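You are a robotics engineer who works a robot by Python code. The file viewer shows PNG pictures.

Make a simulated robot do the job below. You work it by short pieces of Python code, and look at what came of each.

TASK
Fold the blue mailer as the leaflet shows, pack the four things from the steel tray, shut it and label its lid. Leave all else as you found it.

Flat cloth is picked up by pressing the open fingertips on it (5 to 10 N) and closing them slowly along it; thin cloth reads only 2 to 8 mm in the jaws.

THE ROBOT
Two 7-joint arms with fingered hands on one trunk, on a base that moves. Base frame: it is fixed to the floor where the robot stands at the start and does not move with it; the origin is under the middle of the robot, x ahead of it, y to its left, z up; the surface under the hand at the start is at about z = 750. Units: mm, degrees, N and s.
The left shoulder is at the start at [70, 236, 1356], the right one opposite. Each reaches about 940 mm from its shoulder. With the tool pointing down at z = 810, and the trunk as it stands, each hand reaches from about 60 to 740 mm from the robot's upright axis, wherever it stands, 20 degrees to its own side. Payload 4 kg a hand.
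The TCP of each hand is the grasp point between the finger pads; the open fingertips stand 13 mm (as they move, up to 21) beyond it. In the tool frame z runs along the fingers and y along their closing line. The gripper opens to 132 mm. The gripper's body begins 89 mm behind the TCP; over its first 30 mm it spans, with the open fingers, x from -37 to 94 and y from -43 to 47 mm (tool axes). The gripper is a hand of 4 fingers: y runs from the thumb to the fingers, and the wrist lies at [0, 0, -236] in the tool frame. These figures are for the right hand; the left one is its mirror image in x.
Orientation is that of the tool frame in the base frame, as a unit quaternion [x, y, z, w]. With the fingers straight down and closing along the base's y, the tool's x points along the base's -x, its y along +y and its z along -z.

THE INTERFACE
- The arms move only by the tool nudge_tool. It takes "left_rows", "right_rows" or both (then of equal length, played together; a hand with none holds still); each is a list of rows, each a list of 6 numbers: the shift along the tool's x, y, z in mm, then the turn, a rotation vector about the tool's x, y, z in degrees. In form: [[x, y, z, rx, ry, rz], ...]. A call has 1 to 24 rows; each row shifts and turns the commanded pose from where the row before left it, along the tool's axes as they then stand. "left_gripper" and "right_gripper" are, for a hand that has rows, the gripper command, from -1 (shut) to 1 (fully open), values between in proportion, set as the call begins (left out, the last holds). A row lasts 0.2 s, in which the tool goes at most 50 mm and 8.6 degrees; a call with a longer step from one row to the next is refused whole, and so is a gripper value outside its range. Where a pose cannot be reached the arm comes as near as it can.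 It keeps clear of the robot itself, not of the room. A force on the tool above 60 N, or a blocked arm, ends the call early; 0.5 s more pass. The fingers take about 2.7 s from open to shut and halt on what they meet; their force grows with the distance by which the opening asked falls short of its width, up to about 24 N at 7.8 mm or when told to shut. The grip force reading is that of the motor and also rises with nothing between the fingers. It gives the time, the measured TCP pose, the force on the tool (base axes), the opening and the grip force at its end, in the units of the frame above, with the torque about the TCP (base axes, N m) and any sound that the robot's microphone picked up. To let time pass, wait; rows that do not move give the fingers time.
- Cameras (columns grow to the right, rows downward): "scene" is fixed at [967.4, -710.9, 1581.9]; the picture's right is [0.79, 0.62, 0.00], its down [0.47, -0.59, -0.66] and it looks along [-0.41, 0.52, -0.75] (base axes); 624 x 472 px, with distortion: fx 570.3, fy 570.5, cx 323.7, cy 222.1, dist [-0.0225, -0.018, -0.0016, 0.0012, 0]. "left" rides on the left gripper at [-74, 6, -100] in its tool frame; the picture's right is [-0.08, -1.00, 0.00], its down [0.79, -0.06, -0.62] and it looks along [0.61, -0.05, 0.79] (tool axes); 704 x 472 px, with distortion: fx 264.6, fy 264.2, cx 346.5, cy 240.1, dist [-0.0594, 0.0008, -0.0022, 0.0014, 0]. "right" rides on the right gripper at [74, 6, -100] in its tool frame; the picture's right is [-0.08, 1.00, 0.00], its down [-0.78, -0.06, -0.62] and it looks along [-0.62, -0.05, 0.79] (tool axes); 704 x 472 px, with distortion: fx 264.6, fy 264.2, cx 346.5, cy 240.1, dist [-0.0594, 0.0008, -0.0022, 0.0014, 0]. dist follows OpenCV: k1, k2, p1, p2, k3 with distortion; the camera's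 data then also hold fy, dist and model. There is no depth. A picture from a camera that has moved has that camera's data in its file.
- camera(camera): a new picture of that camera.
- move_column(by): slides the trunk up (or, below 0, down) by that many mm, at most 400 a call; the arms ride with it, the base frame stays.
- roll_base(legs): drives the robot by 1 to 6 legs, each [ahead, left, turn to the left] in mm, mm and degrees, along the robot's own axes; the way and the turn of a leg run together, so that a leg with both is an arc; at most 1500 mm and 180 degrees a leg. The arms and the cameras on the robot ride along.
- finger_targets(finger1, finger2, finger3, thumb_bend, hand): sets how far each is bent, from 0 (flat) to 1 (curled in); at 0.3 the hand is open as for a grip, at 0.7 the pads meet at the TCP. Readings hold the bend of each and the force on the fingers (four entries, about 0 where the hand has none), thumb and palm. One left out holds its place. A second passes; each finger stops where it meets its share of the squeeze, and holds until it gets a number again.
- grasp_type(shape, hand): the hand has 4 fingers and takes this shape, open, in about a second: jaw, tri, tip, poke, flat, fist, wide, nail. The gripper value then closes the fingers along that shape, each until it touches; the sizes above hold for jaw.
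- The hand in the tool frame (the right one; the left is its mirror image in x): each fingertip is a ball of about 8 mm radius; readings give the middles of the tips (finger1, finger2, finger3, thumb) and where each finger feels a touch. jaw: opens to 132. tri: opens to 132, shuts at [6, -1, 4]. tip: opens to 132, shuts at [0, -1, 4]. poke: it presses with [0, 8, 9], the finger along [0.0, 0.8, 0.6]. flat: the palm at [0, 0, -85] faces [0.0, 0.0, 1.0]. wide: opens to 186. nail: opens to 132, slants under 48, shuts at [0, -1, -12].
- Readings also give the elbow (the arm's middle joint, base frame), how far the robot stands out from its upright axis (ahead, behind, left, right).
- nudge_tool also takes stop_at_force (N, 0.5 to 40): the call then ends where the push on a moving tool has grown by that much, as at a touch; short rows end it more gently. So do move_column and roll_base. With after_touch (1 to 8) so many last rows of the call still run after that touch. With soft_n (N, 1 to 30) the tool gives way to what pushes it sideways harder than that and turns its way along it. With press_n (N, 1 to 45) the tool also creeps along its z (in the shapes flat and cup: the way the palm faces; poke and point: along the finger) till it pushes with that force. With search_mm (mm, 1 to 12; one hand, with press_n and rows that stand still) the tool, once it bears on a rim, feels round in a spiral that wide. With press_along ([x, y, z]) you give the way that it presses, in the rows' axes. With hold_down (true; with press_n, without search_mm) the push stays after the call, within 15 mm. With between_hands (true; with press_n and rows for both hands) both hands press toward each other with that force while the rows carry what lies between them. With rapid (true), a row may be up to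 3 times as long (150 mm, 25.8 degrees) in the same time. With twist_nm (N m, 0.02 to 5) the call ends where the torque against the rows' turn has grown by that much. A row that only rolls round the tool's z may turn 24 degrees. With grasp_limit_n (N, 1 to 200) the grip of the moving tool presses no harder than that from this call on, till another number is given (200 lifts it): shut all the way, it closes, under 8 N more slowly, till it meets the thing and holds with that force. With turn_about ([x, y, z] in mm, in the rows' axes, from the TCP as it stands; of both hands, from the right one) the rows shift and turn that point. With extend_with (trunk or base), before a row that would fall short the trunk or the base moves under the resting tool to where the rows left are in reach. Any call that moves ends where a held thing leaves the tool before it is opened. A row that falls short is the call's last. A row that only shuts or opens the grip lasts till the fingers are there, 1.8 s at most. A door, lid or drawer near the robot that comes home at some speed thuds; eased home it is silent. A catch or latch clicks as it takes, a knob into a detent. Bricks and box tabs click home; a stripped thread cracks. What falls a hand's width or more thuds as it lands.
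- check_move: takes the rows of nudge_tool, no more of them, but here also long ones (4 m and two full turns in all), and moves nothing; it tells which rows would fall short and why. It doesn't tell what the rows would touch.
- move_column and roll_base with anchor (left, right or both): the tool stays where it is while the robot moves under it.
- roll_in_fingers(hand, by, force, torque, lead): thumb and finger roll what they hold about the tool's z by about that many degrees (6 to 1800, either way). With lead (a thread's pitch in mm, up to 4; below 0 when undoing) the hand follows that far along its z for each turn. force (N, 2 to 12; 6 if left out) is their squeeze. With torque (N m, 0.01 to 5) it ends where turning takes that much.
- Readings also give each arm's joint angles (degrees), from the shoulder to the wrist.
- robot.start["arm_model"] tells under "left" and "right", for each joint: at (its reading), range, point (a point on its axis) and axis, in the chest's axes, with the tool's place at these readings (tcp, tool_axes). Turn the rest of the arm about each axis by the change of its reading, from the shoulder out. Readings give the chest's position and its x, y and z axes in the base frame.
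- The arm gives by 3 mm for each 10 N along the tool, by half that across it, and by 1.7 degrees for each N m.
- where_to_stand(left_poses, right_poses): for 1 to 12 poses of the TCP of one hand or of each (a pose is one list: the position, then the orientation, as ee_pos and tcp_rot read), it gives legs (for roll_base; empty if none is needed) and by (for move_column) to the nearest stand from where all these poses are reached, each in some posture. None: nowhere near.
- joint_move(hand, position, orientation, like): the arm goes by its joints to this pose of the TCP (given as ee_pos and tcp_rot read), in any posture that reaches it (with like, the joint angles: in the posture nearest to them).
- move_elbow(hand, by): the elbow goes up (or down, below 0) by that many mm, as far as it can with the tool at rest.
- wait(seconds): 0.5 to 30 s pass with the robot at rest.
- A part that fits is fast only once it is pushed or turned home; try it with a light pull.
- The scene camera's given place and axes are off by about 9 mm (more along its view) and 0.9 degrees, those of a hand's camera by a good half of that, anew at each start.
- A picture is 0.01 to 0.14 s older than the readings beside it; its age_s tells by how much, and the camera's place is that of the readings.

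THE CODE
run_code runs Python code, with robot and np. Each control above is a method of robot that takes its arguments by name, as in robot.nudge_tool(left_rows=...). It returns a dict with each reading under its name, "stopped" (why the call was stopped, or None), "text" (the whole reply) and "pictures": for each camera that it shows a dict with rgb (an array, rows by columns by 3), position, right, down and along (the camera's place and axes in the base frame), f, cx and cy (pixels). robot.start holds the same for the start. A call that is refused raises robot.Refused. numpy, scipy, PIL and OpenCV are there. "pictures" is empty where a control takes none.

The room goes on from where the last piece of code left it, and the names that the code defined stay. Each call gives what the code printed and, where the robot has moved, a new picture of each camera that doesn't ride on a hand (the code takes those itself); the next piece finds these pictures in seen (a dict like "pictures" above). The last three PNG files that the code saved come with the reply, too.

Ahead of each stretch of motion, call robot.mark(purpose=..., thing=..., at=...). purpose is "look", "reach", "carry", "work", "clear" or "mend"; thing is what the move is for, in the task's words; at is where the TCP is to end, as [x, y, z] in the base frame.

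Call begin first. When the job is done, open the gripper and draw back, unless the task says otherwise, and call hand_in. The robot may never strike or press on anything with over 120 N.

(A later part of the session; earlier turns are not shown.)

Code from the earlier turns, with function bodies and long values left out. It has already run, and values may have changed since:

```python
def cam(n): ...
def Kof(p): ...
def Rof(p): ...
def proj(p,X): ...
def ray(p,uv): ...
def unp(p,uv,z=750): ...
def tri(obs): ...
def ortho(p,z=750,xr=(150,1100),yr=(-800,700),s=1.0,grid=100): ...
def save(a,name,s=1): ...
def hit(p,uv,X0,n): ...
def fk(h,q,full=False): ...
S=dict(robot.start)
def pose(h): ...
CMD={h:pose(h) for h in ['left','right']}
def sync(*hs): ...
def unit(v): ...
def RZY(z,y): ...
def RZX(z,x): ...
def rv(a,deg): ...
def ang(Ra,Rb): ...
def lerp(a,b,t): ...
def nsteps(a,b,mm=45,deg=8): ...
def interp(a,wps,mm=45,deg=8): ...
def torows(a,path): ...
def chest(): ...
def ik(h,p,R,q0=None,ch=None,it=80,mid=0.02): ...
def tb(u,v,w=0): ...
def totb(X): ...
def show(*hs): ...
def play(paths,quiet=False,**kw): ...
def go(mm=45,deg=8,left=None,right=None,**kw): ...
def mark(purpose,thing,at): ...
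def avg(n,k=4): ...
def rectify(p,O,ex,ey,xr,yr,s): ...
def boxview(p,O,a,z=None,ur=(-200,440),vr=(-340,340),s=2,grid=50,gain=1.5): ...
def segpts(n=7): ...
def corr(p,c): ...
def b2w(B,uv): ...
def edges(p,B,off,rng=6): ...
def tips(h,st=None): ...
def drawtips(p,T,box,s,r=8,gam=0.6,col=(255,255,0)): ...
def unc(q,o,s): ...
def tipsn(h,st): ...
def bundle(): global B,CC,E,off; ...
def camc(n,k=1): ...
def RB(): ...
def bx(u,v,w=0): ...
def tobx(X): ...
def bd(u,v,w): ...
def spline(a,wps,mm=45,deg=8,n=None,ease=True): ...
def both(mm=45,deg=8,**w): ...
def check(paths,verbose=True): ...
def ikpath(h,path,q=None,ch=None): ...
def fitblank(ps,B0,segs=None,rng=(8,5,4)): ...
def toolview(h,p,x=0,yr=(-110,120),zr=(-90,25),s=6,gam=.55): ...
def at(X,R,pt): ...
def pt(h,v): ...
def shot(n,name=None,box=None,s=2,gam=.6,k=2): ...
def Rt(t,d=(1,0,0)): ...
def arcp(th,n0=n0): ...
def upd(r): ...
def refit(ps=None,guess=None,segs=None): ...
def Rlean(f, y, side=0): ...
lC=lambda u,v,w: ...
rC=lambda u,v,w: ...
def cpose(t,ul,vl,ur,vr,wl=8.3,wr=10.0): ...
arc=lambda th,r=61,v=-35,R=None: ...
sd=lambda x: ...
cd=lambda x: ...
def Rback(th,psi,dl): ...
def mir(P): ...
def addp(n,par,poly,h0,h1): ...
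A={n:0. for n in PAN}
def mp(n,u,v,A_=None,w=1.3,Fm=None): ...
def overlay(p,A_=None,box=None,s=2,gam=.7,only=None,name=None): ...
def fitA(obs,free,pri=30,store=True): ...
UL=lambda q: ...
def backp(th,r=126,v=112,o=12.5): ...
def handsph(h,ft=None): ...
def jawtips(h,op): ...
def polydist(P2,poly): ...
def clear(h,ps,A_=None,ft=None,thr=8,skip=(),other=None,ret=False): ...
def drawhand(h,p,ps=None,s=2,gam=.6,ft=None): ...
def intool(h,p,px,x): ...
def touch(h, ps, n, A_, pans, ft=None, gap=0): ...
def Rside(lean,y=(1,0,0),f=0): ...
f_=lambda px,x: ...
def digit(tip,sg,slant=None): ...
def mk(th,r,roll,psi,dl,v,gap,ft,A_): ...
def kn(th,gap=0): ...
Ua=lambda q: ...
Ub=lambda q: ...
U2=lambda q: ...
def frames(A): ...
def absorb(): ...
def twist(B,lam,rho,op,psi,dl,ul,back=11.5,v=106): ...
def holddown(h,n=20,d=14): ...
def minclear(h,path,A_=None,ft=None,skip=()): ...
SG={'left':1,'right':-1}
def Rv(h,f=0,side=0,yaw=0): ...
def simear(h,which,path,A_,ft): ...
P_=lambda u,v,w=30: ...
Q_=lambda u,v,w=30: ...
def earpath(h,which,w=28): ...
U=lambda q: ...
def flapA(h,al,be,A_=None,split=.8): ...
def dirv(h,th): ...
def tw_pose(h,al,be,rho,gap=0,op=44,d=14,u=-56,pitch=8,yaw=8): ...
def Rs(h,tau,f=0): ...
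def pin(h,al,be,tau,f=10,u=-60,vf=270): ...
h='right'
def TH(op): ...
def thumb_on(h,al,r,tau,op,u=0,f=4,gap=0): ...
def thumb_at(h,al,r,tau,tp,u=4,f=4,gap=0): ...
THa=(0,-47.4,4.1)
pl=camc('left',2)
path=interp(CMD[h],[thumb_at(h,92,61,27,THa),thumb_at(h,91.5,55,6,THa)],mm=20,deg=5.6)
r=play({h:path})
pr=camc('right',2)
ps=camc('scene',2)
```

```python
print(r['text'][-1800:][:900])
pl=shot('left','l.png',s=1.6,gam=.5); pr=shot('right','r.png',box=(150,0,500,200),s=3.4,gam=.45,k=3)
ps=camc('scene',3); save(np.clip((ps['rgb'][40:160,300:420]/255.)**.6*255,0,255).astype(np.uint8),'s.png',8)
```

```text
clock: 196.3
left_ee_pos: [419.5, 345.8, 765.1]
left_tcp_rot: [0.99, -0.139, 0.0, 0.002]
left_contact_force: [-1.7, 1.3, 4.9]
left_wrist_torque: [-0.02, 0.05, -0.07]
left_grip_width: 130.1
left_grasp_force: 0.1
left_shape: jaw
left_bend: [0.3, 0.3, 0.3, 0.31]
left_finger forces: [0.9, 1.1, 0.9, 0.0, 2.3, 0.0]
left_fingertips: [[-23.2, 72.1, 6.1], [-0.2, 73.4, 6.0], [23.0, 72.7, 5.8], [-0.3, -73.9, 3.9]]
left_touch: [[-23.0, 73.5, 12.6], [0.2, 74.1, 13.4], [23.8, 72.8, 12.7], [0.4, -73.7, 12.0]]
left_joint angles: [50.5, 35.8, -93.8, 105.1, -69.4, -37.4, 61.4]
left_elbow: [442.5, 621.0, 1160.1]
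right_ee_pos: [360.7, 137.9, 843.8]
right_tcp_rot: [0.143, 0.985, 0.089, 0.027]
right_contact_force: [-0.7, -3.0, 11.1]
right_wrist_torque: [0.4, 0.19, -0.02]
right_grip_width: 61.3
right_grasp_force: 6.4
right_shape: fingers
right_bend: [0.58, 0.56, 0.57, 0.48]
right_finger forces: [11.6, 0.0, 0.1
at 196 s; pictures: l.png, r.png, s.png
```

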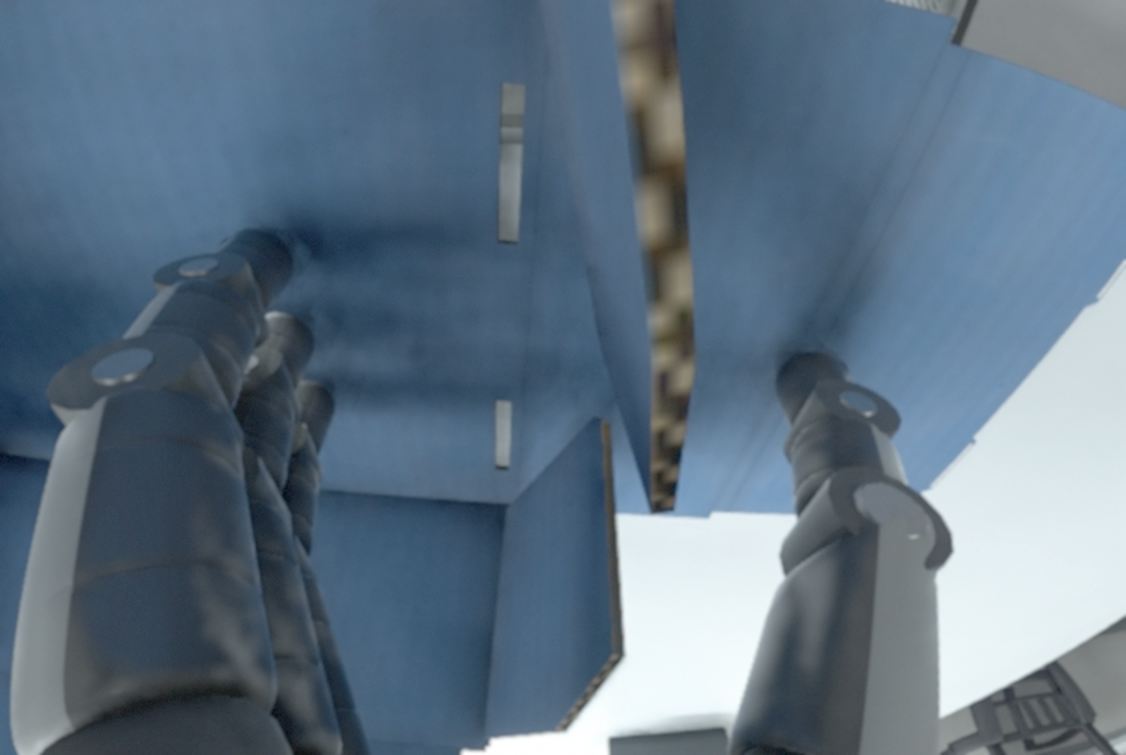

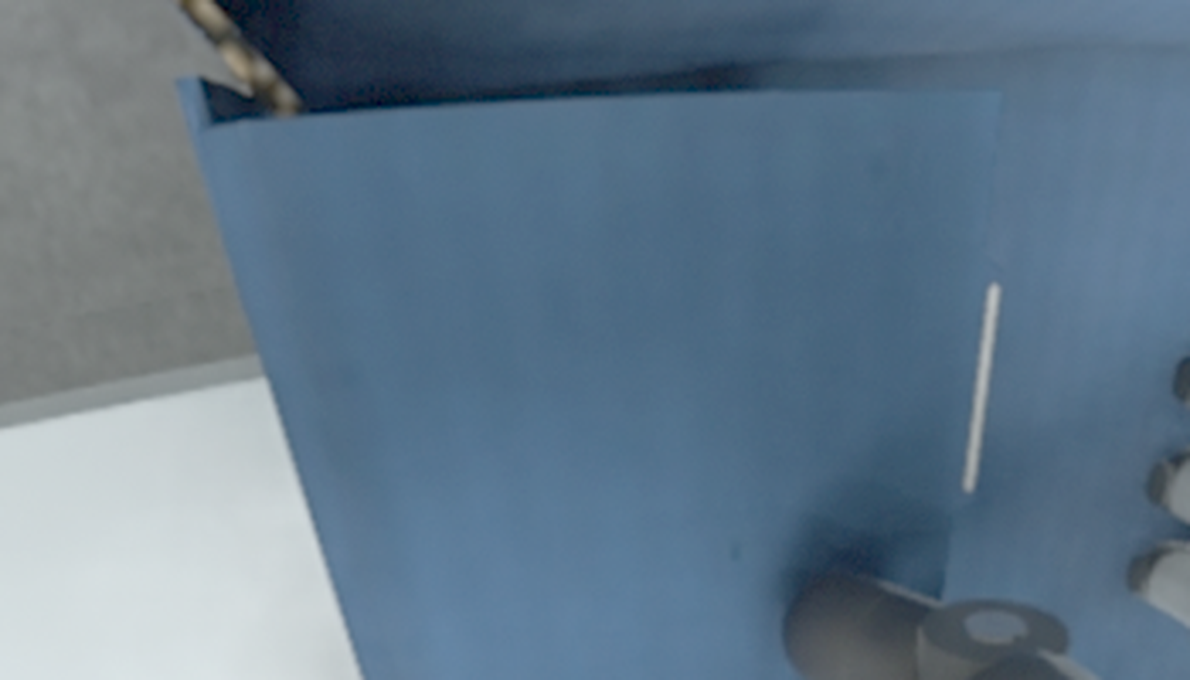

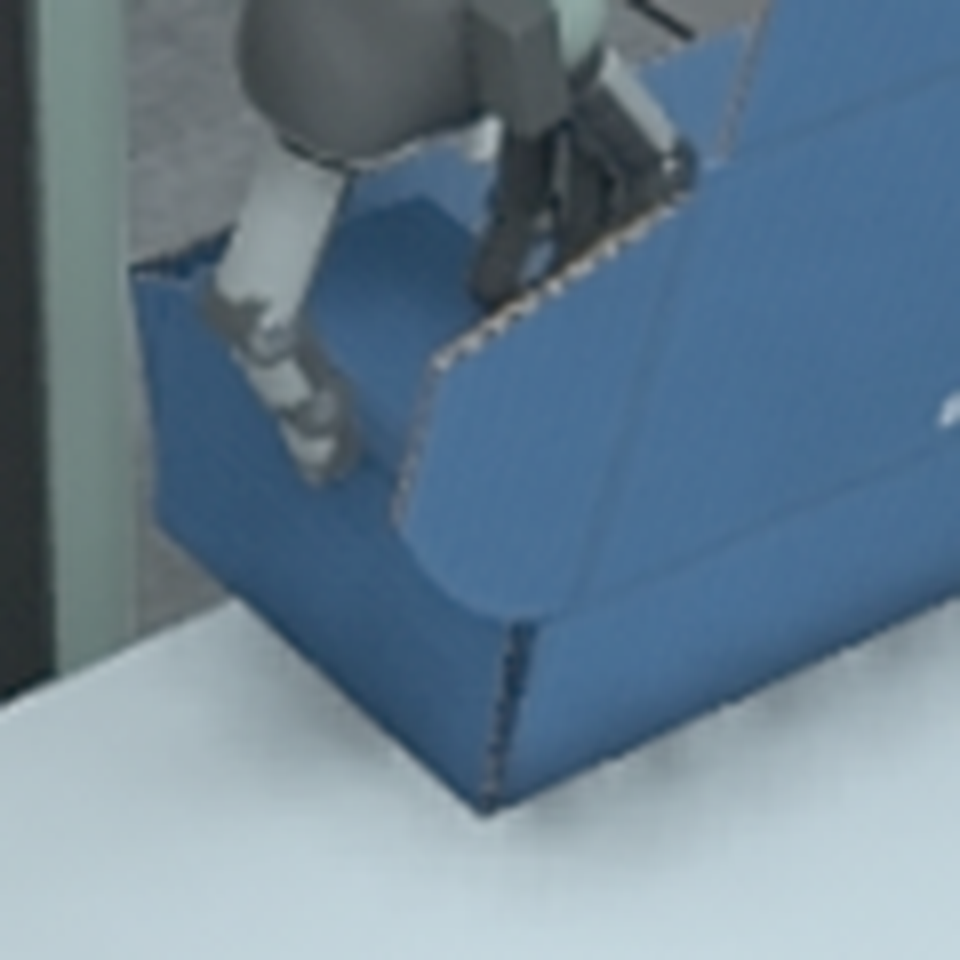

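```python
mark('mend','blue mailer',pose('left')[0])
holddown('left',20)
show('left')
sync('right')
p1=(CMD[h][0]+bd(0,-5,4),CMD[h][1])
p2=thumb_at(h,85,62,34,THa)
path=interp(CMD[h],[p1,p2],mm=12,deg=6)
mark('mend','right side wall of the blue mailer',p2[0])
r=play({h:path})
show('left','right'); print([tobx(t).round(1) for t in tips('right')],S['right_bend'])
A.update(oR=85,sR=40,iR=35,B=76)
pr=camc('right',2); overlay(pr,A,None,1.6,name='o.png',only=['oR','sR','iR','base','eFR','eBR','F','B'])
ps=camc('scene',2); overlay(ps,A,(250,0,520,200),4,name='o2.png',only=['oR','sR','iR','lid','tuck','B'])
```

```text
left tb [ 53.6 372.1  14.1] dcmd [0. 0. 0.] 0.0 F [-1.2  2.  21. ] w 131.4 ff [3.9, 1.9, 4.8, 0.0, 9.9, 0.0] q [ 50.  36. -94. 105. -69. -38.  61.]
stopped None t 198.3
left tb [ 53.6 372.1  14.1] dcmd [0. 0. 0.] 0.0 F [-1.2  2.  21. ] w 131.4 ff [3.9, 1.9, 4.8, 0.0, 9.9, 0.0] q [ 50.  36. -94. 105. -69. -38.  61.]
stopped None t 198.3
>> ["right joints allow a turn about the tool's z of: [90.0, -260.0]", 'stops so far: 2, the hardest at 61 N', 'stopped in row 3 (right hand): the held thing left the tool; the commanded pose is now the measured one']
left tb [ 53.8 372.2  14.2] dcmd [0.2 0.1 0.1] 0.3 F [-1.7 -0.2 21.5] w 131.8 ff [4.8, 2.3, 3.0, 0.0, 10.9, 0.1] q [ 50.  35. -94. 105. -69. -38.  61.]
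right tb [ 47.2 153.6  98.6] dcmd [0. 0. 0.] 0.0 F [-1.2  0.1  3.2] w 63.9 ff [2.6, 0.1, 0.0, 0.0, 0.1, 0.0] q [  75.   34. -115.  121.  -54.  -29.   81.]
stopped stopped in row 3 (right hand): the held thing left the tool; the commanded pose is now the measured one t 199.2
[array([-16. , -55.6,  94.8]), array([  6.8, -56. ,  98.8]), array([ 30.3, -56.6,  99.3]), array([   6.9, -130.2,   85.7])] [0.56, 0.57, 0.57, 0.48]
at 200 s; pictures: scene, o.png, o2.png
```

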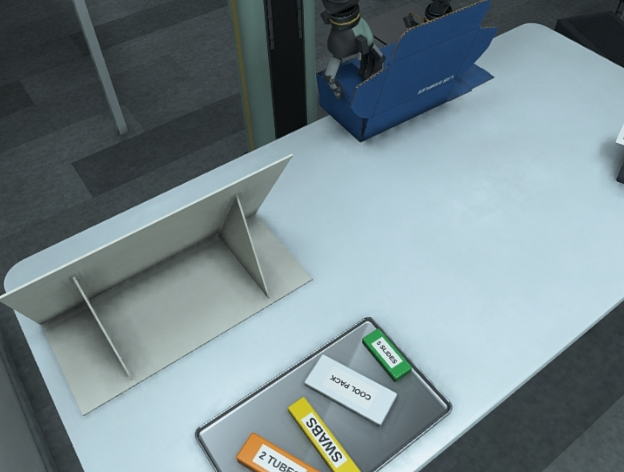

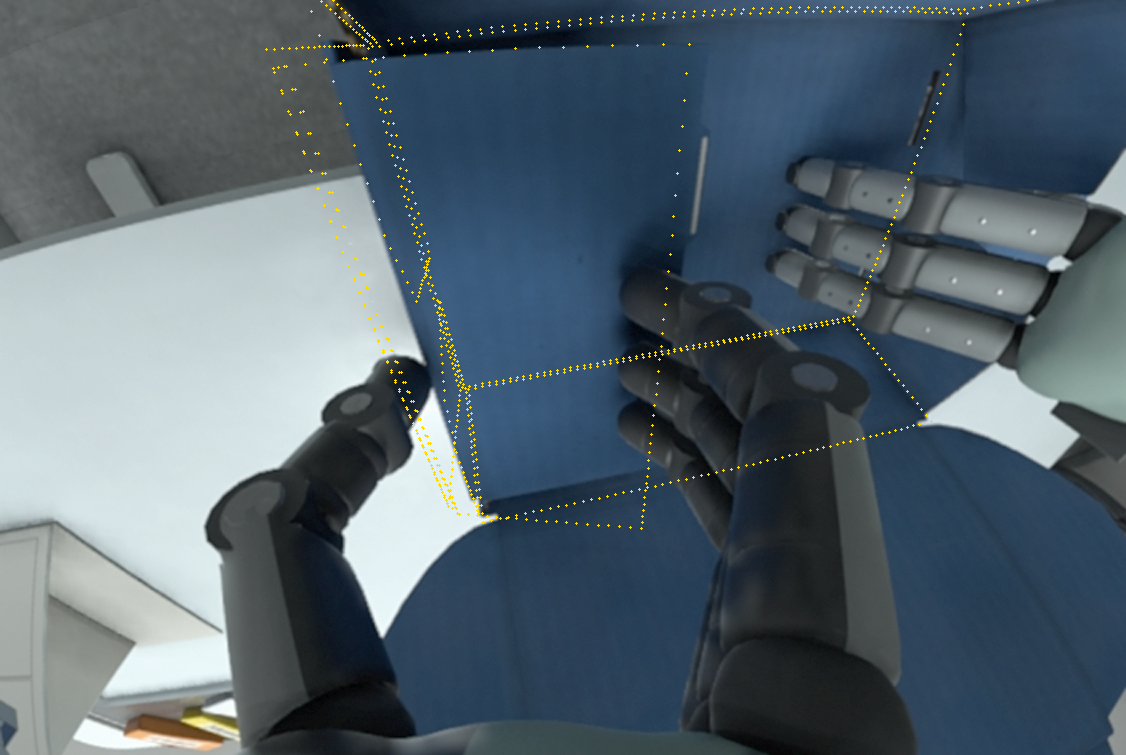

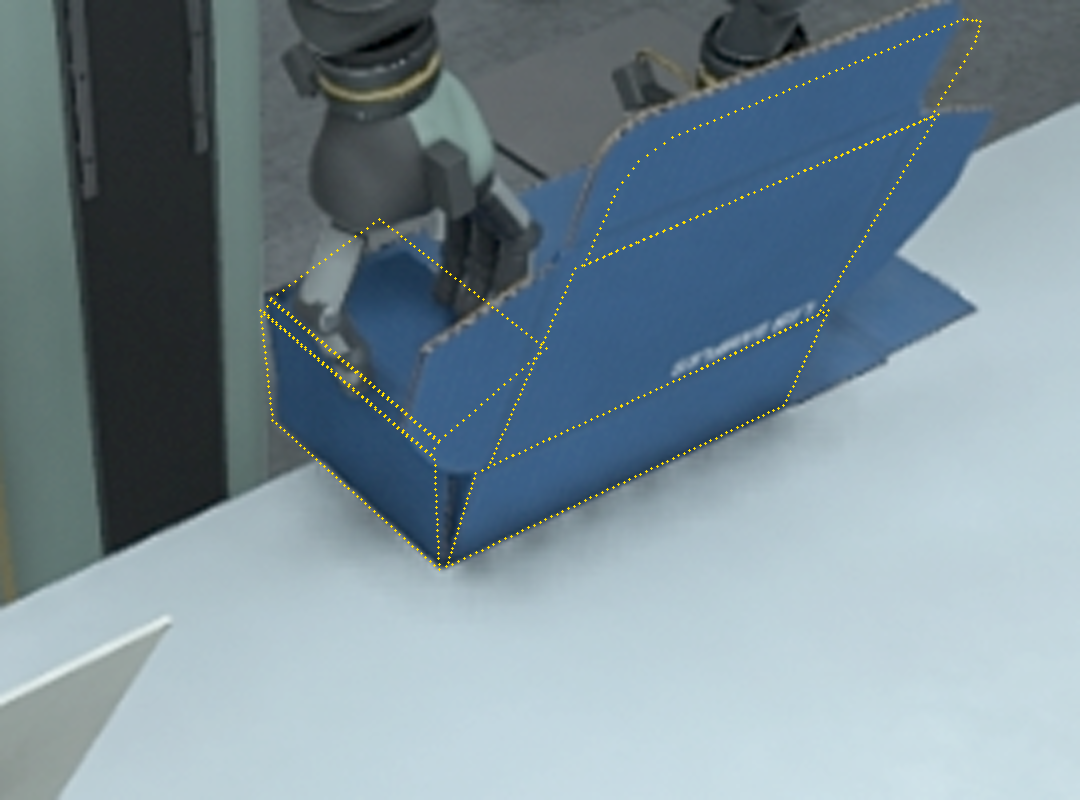

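```python
path=interp(CMD[h],[p2],mm=12,deg=6)
r=play({h:path})
show('left','right'); print([tobx(t).round(1) for t in tips('right')],S['right_bend'])
A.update(oR=85,sR=40,iR=35,B=76)
pr=camc('right',2); overlay(pr,A,None,1.6,name='o.png',only=['oR','sR','iR','base','eFR','eBR','F','B'])
ps=camc('scene',2); overlay(ps,A,(250,0,520,200),4,name='o2.png',only=['oR','sR','iR','lid','tuck','B'])
```

```text
>> ["right joints allow a turn about the tool's z of: [130.0, -220.0]", 'stops so far: 2, the hardest at 61 N']
left tb [ 53.8 372.2  14.2] dcmd [0.2 0.1 0.1] 0.1 F [-0.8  1.4 21.4] w 131.9 ff [3.5, 3.9, 2.9, 0.1, 10.6, 0.0] q [ 50.  36. -94. 105. -69. -38.  61.]
right tb [ 41.6 130.8  93.2] dcmd [-1.7 -0.7 -0.3] 0.1 F [ 0.2 -0.6  1. ] w 65.0 ff [1.4, 0.1, 0.1, 0.0, 0.4, 0.0] q [  66.   57. -118.  122.  -20.  -16.   44.]
stopped None t 200.9
[array([-20. , -77.9, 101.8]), array([  2.1, -81.5, 105.1]), array([ 25.5, -82.7, 106. ]), array([   2.1, -144.5,   63.7])] [0.56, 0.57, 0.57, 0.48]
at 201 s; pictures: scene, o.png, o2.png
```

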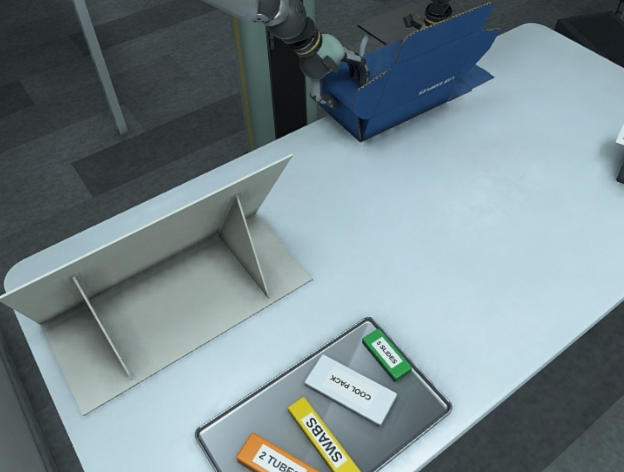

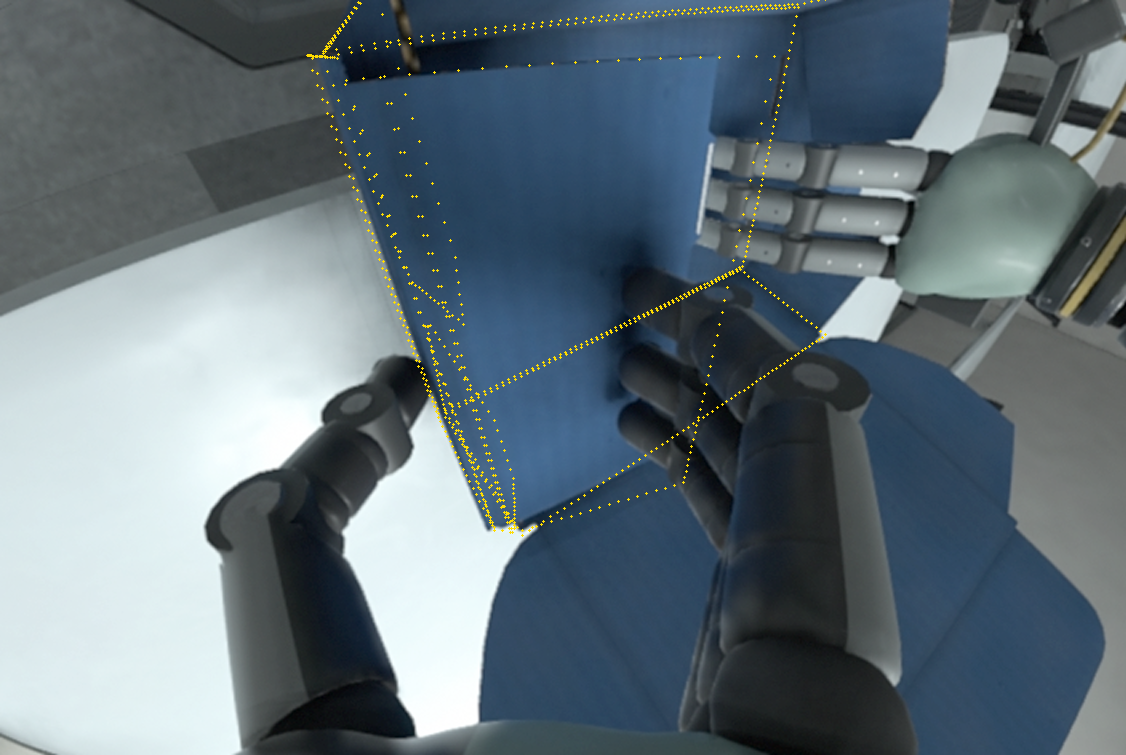

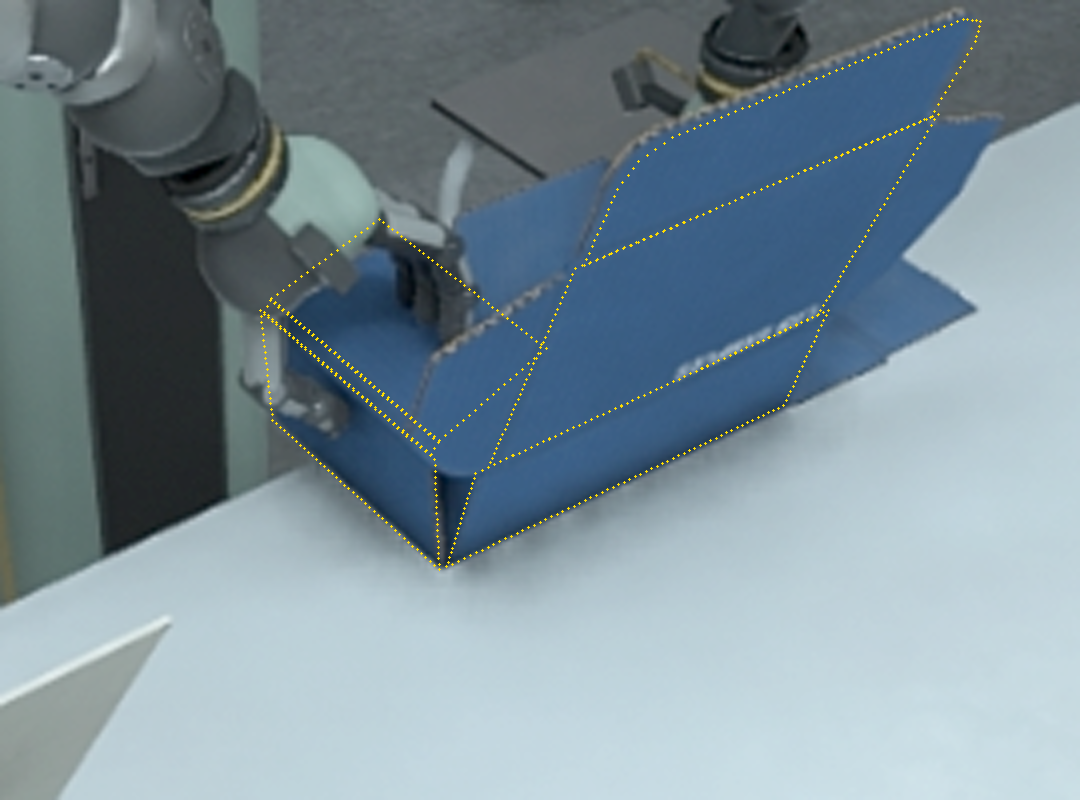

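```python
pr=camc('right',4)
A.update(eFR=90,oR=85,sR=60,iR=28)
overlay(pr,A,(190,0,330,90),8,gam=.45,name='o.png',only=['oR','sR','iR','eFR','F'])
pl=camc('left',3); overlay(pl,A,None,1.6,name='o3.png',only=['eBL','eFL','B','base'])
```

```text
at 201 s; pictures: o.png, o3.png
```

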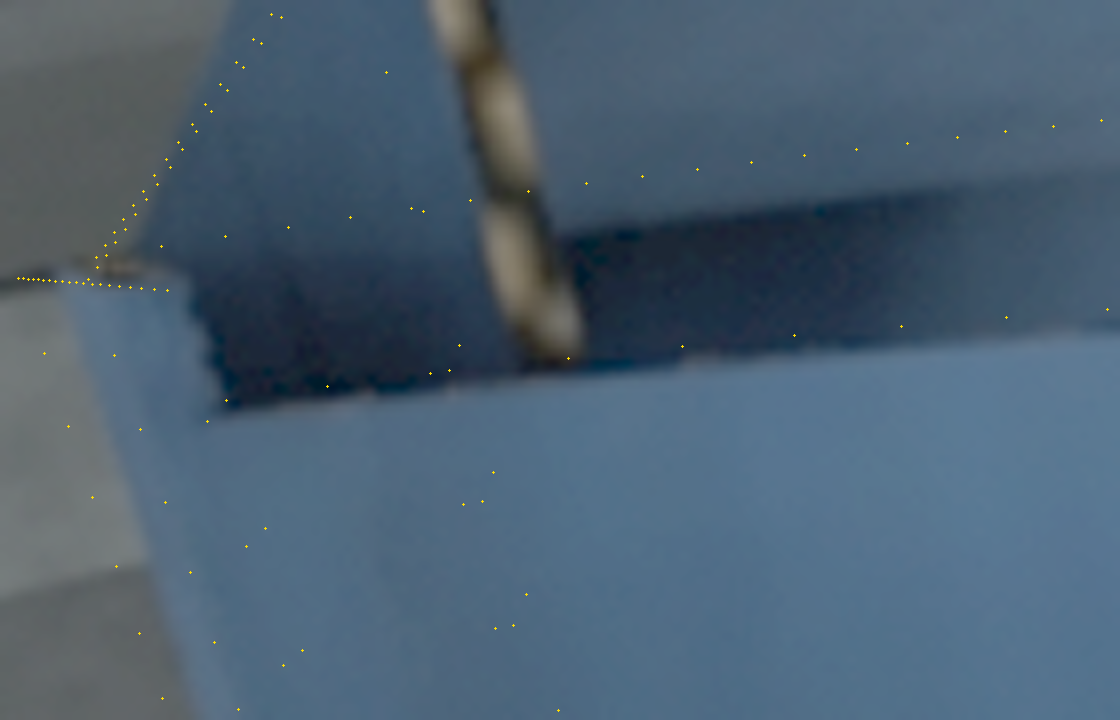

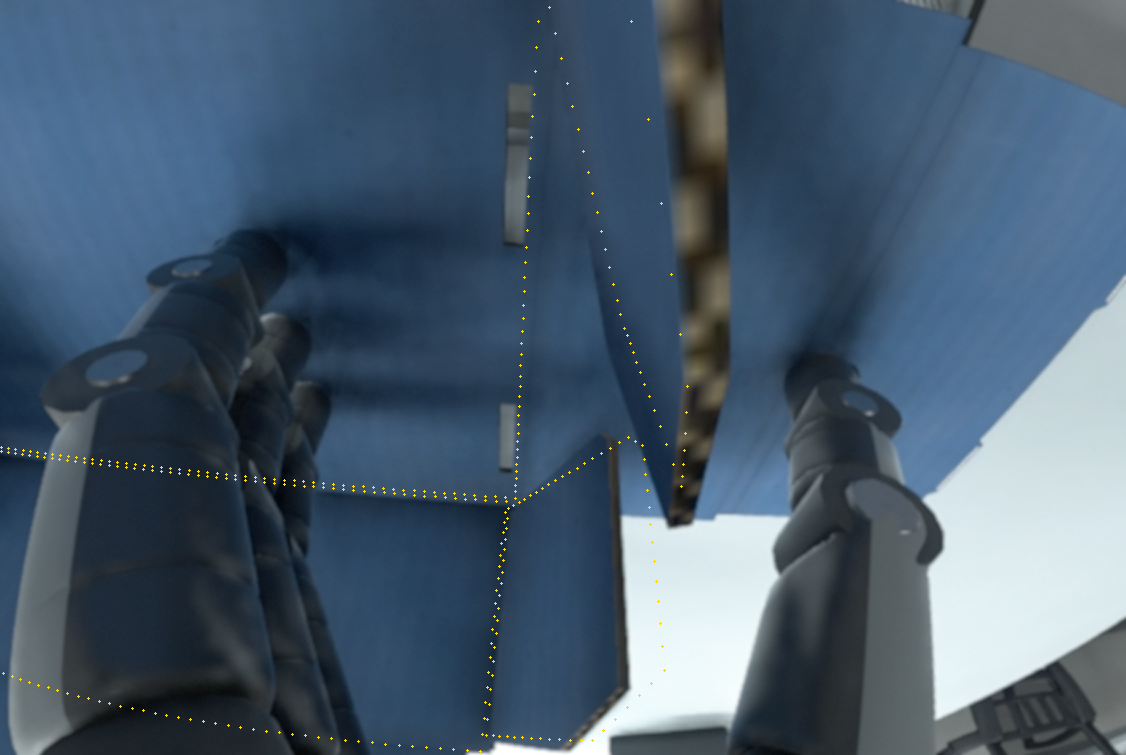

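```python
sync('right'); THa=tuple(S['right_fingertips'][3]); print(THa,tobx(pt(h,THa)))
def thumb_pos(h,v,w,tau,tp,u=3,f=4): return at(bx(u,SG[h]*v,w),Rs(h,tau,f),tp)
path=interp(CMD[h],[thumb_pos(h,141.5,57,35,THa),thumb_pos(h,140.2,46,35,THa),thumb_pos(h,139.8,35,35,THa)],mm=6,deg=3)
mark('work','right inner wall of the blue mailer',path[-1][0])
r=play({h:path},stop_at_force=12)
show('left','right'); print([tobx(t).round(1) for t in tips('right')],S['right_bend'])
A.update(oR=88,sR=60,iR=55,B=78)
pr=camc('right',2); overlay(pr,A,None,1.6,name='o.png',only=['oR','sR','iR','base','eFR','eBR','F','B'])
ps=camc('scene',2); overlay(ps,A,(250,0,520,200),4,name='o2.png',only=['oR','sR','iR','lid','tuck','B'])
```

```text
(0.2, -46.3, 4.2) [   2.1 -144.5   63.7]
>> ["right joints allow a turn about the tool's z of: [130.0, -220.0]", 'stops so far: 2, the hardest at 61 N', 'stopped in row 4 (right hand): the held thing left the tool; the commanded pose is now the measured one']
left tb [ 53.8 372.1  14.2] dcmd [0.2 0.  0.1] 0.1 F [-0.5  2.8 19.7] w 131.5 ff [4.0, 2.8, 3.6, 0.0, 9.8, 0.0] q [ 50.  36. -94. 105. -69. -38.  61.]
right tb [ 46.1 133.6  89.3] dcmd [0. 0. 0.] 0.0 F [-0.3 -0.5  1.9] w 66.1 ff [1.9, 0.0, 0.0, 0.0, 0.3, 0.0] q [  65.   57. -118.  120.  -19.  -15.   44.]
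stopped stopped in row 4 (right hand): the held thing left the tool; the commanded pose is now the measured one t 202.1
[array([-16.3, -74.5,  98.3]), array([  6.5, -78.9, 101.8]), array([ 30. , -80.1, 102.6]), array([   6.4, -141. ,   59. ])] [0.55, 0.57, 0.57, 0.48]
at 202 s; pictures: scene, o.png, o2.png
```

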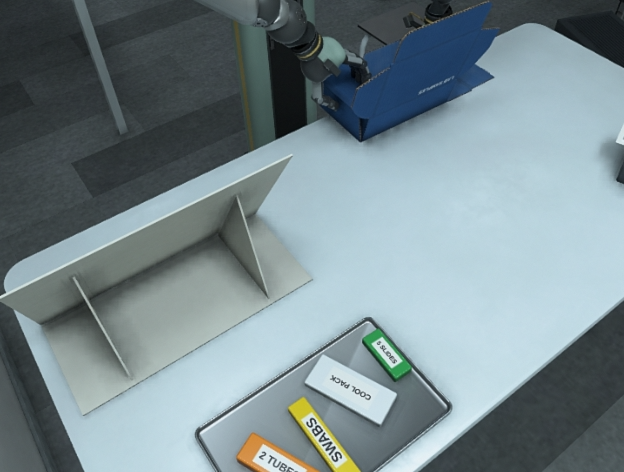

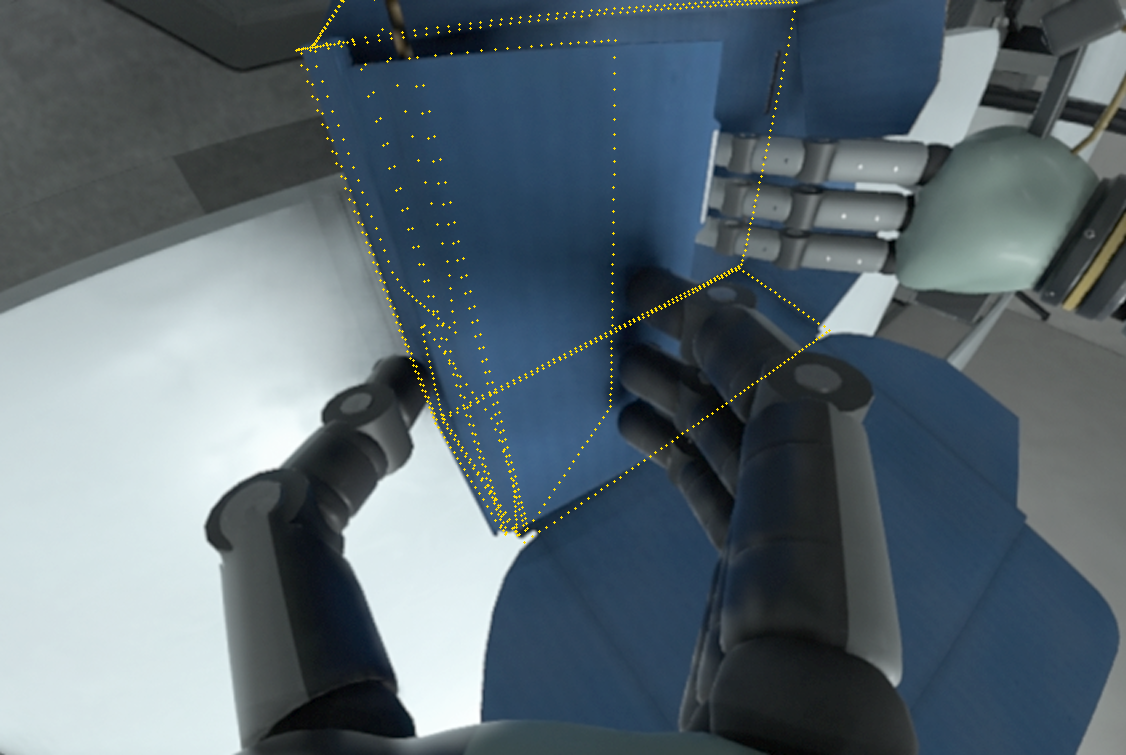

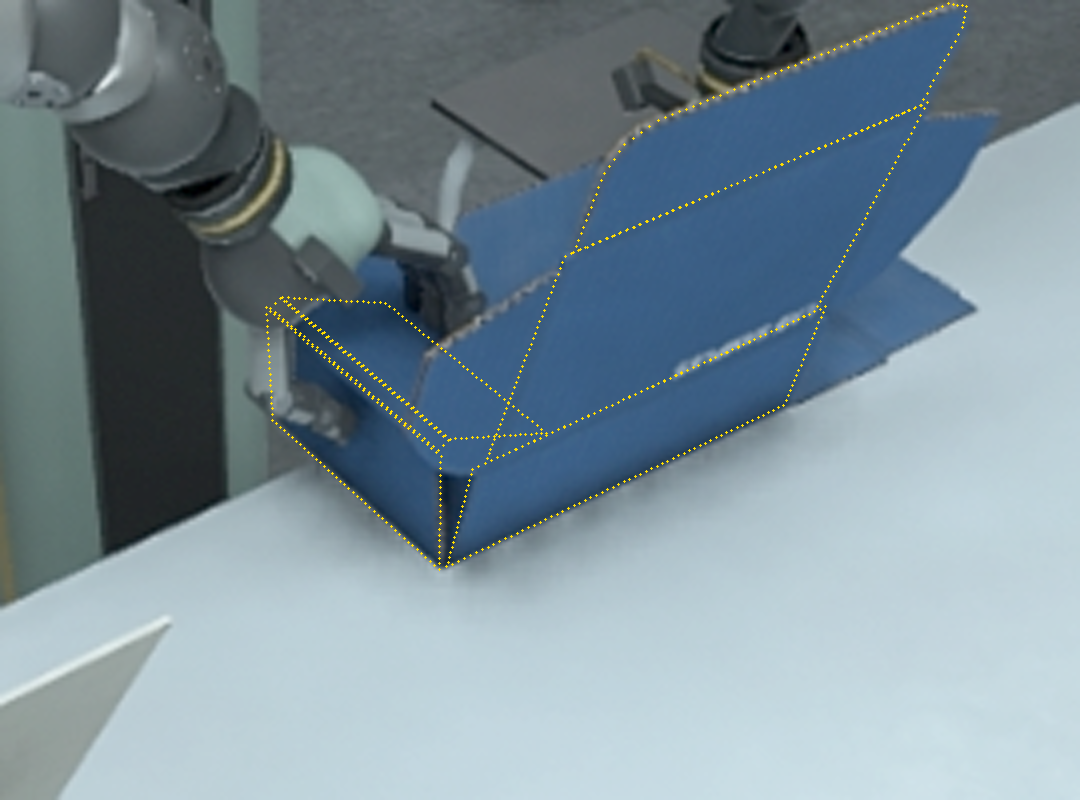

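```python
def goto(h,target,mm=6,deg=3,tries=3,**kw):
    for _ in range(tries):
        r=play({h:interp(CMD[h],[target],mm=mm,deg=deg)},**kw)
        if not (r['stopped'] and 'left the tool' in r['stopped']): break
    return r
r=goto(h,thumb_pos(h,140.2,35,35,THa,u=5),stop_at_force=12)
show('left','right'); print([tobx(t).round(1) for t in tips('right')],S['right_bend'])
pr=camc('right',2); overlay(pr,A,None,1.6,name='o.png',only=['oR','sR','iR','base','eFR','eBR','F','B'])
ps=camc('scene',2); overlay(ps,A,(250,0,520,200),4,name='o2.png',only=['oR','sR','iR','lid','tuck','B'])
```

```text
>> ["right joints allow a turn about the tool's z of: [130.0, -220.0]", 'stops so far: 2, the hardest at 61 N', "stopped in row 5 (right hand): the force on the tool changed by as much as was asked; the commanded pose now lies on the row's line, as far along as the tool got"]
left tb [ 53.8 372.1  14.6] dcmd [0.2 0.  0.5] 0.0 F [-0.9  2.6 20.8] w 132.1 ff [4.4, 3.4, 3.0, 0.1, 10.6, 0.1] q [ 50.  36. -94. 104. -69. -38.  61.]
right tb [ 44.5 138.6  74.4] dcmd [0. 0. 0.] 0.0 F [0.2 1.8 5.8] w 69.1 ff [4.2, 1.4, 0.3, 0.0, 0.0, 0.1] q [  62.   56. -117.  118.  -16.  -13.   42.]
stopped stopped in row 5 (right hand): the force on the tool changed by as much as was asked; the commanded pose now lies on the row's line, as far along as the tool got t 203.9
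[array([-17.7, -66. ,  87. ]), array([  5. , -73.1,  88. ]), array([ 28.2, -75.5,  88.2]), array([   4.6, -135.4,   43.3])] [0.53, 0.56, 0.57, 0.48]
at 204 s; pictures: scene, o.png, o2.png
```

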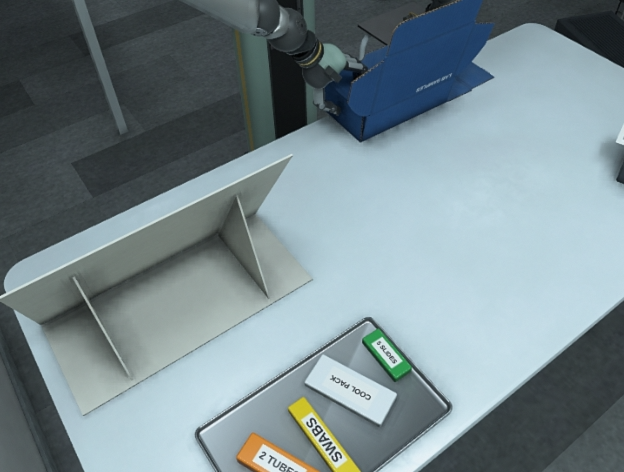

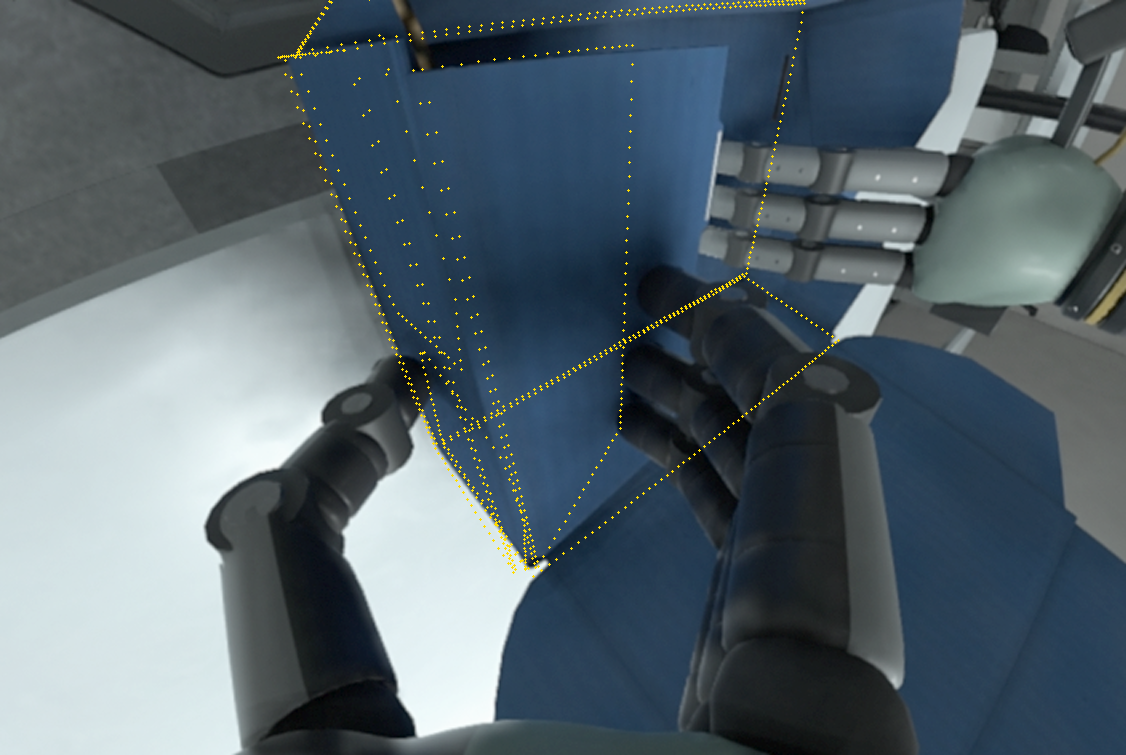

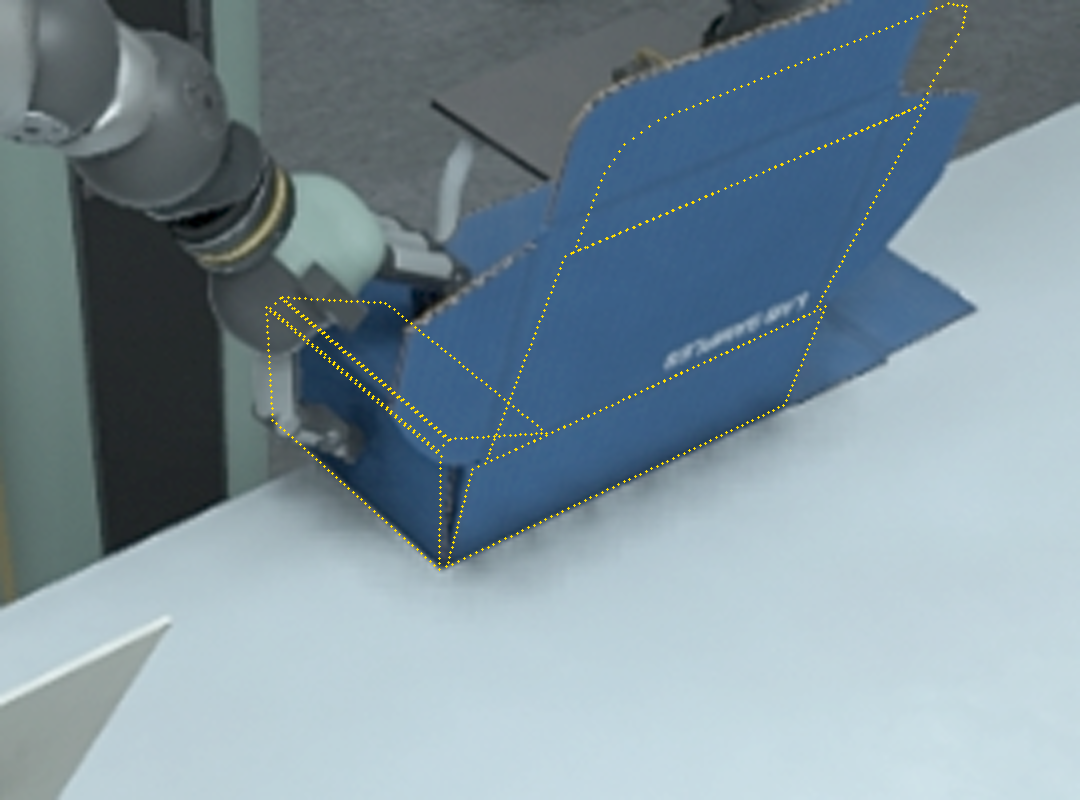

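```python
mark('mend','right side wall of the blue mailer',thumb_pos(h,145,63,37,THa,u=3)[0])
r=goto(h,thumb_pos(h,145,63,37,THa,u=3),mm=9)
show('right'); print([tobx(t).round(1) for t in tips('right')],S['right_bend'])
A.update(oR=85,sR=50,iR=32,B=77,eBL=68,eFL=67)
pr=camc('right',2); overlay(pr,A,None,1.6,name='o.png',only=['oR','sR','iR','base','eFR','eBR','F','B'])
ps=camc('scene',2); overlay(ps,A,(250,0,520,200),4,name='o2.png',only=['oR','sR','iR','lid','tuck','B'])
pl=camc('left',3); overlay(pl,A,None,1.6,name='o3.png',only=['eBL','eFL','B','base'])
```

```text
>> ["right joints allow a turn about the tool's z of: [130.0, -220.0]", 'stops so far: 2, the hardest at 61 N', 'stopped in row 3 (right hand): the held thing left the tool; the commanded pose is now the measured one']
>> ["right joints allow a turn about the tool's z of: [130.0, -220.0]", 'stops so far: 2, the hardest at 61 N']
right tb [ 43.6 125.8  92.2] dcmd [ 1.1 -3.  -2.2] 0.3 F [-0.2 -0.5  1.2] w 64.2 ff [0.8, 0.0, 0.0, 0.1, 0.0, 0.0] q [  63.   59. -117.  121.  -18.  -13.   41.]
stopped None t 205.7
[array([-17.4, -84.2, 101.6]), array([  4.3, -86.4, 104.6]), array([ 26.9, -86.5, 107.7]), array([   4.2, -147.9,   60.8])] [0.56, 0.57, 0.57, 0.48]
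at 206 s; pictures: scene, o.png, o2.png, o3.png
```

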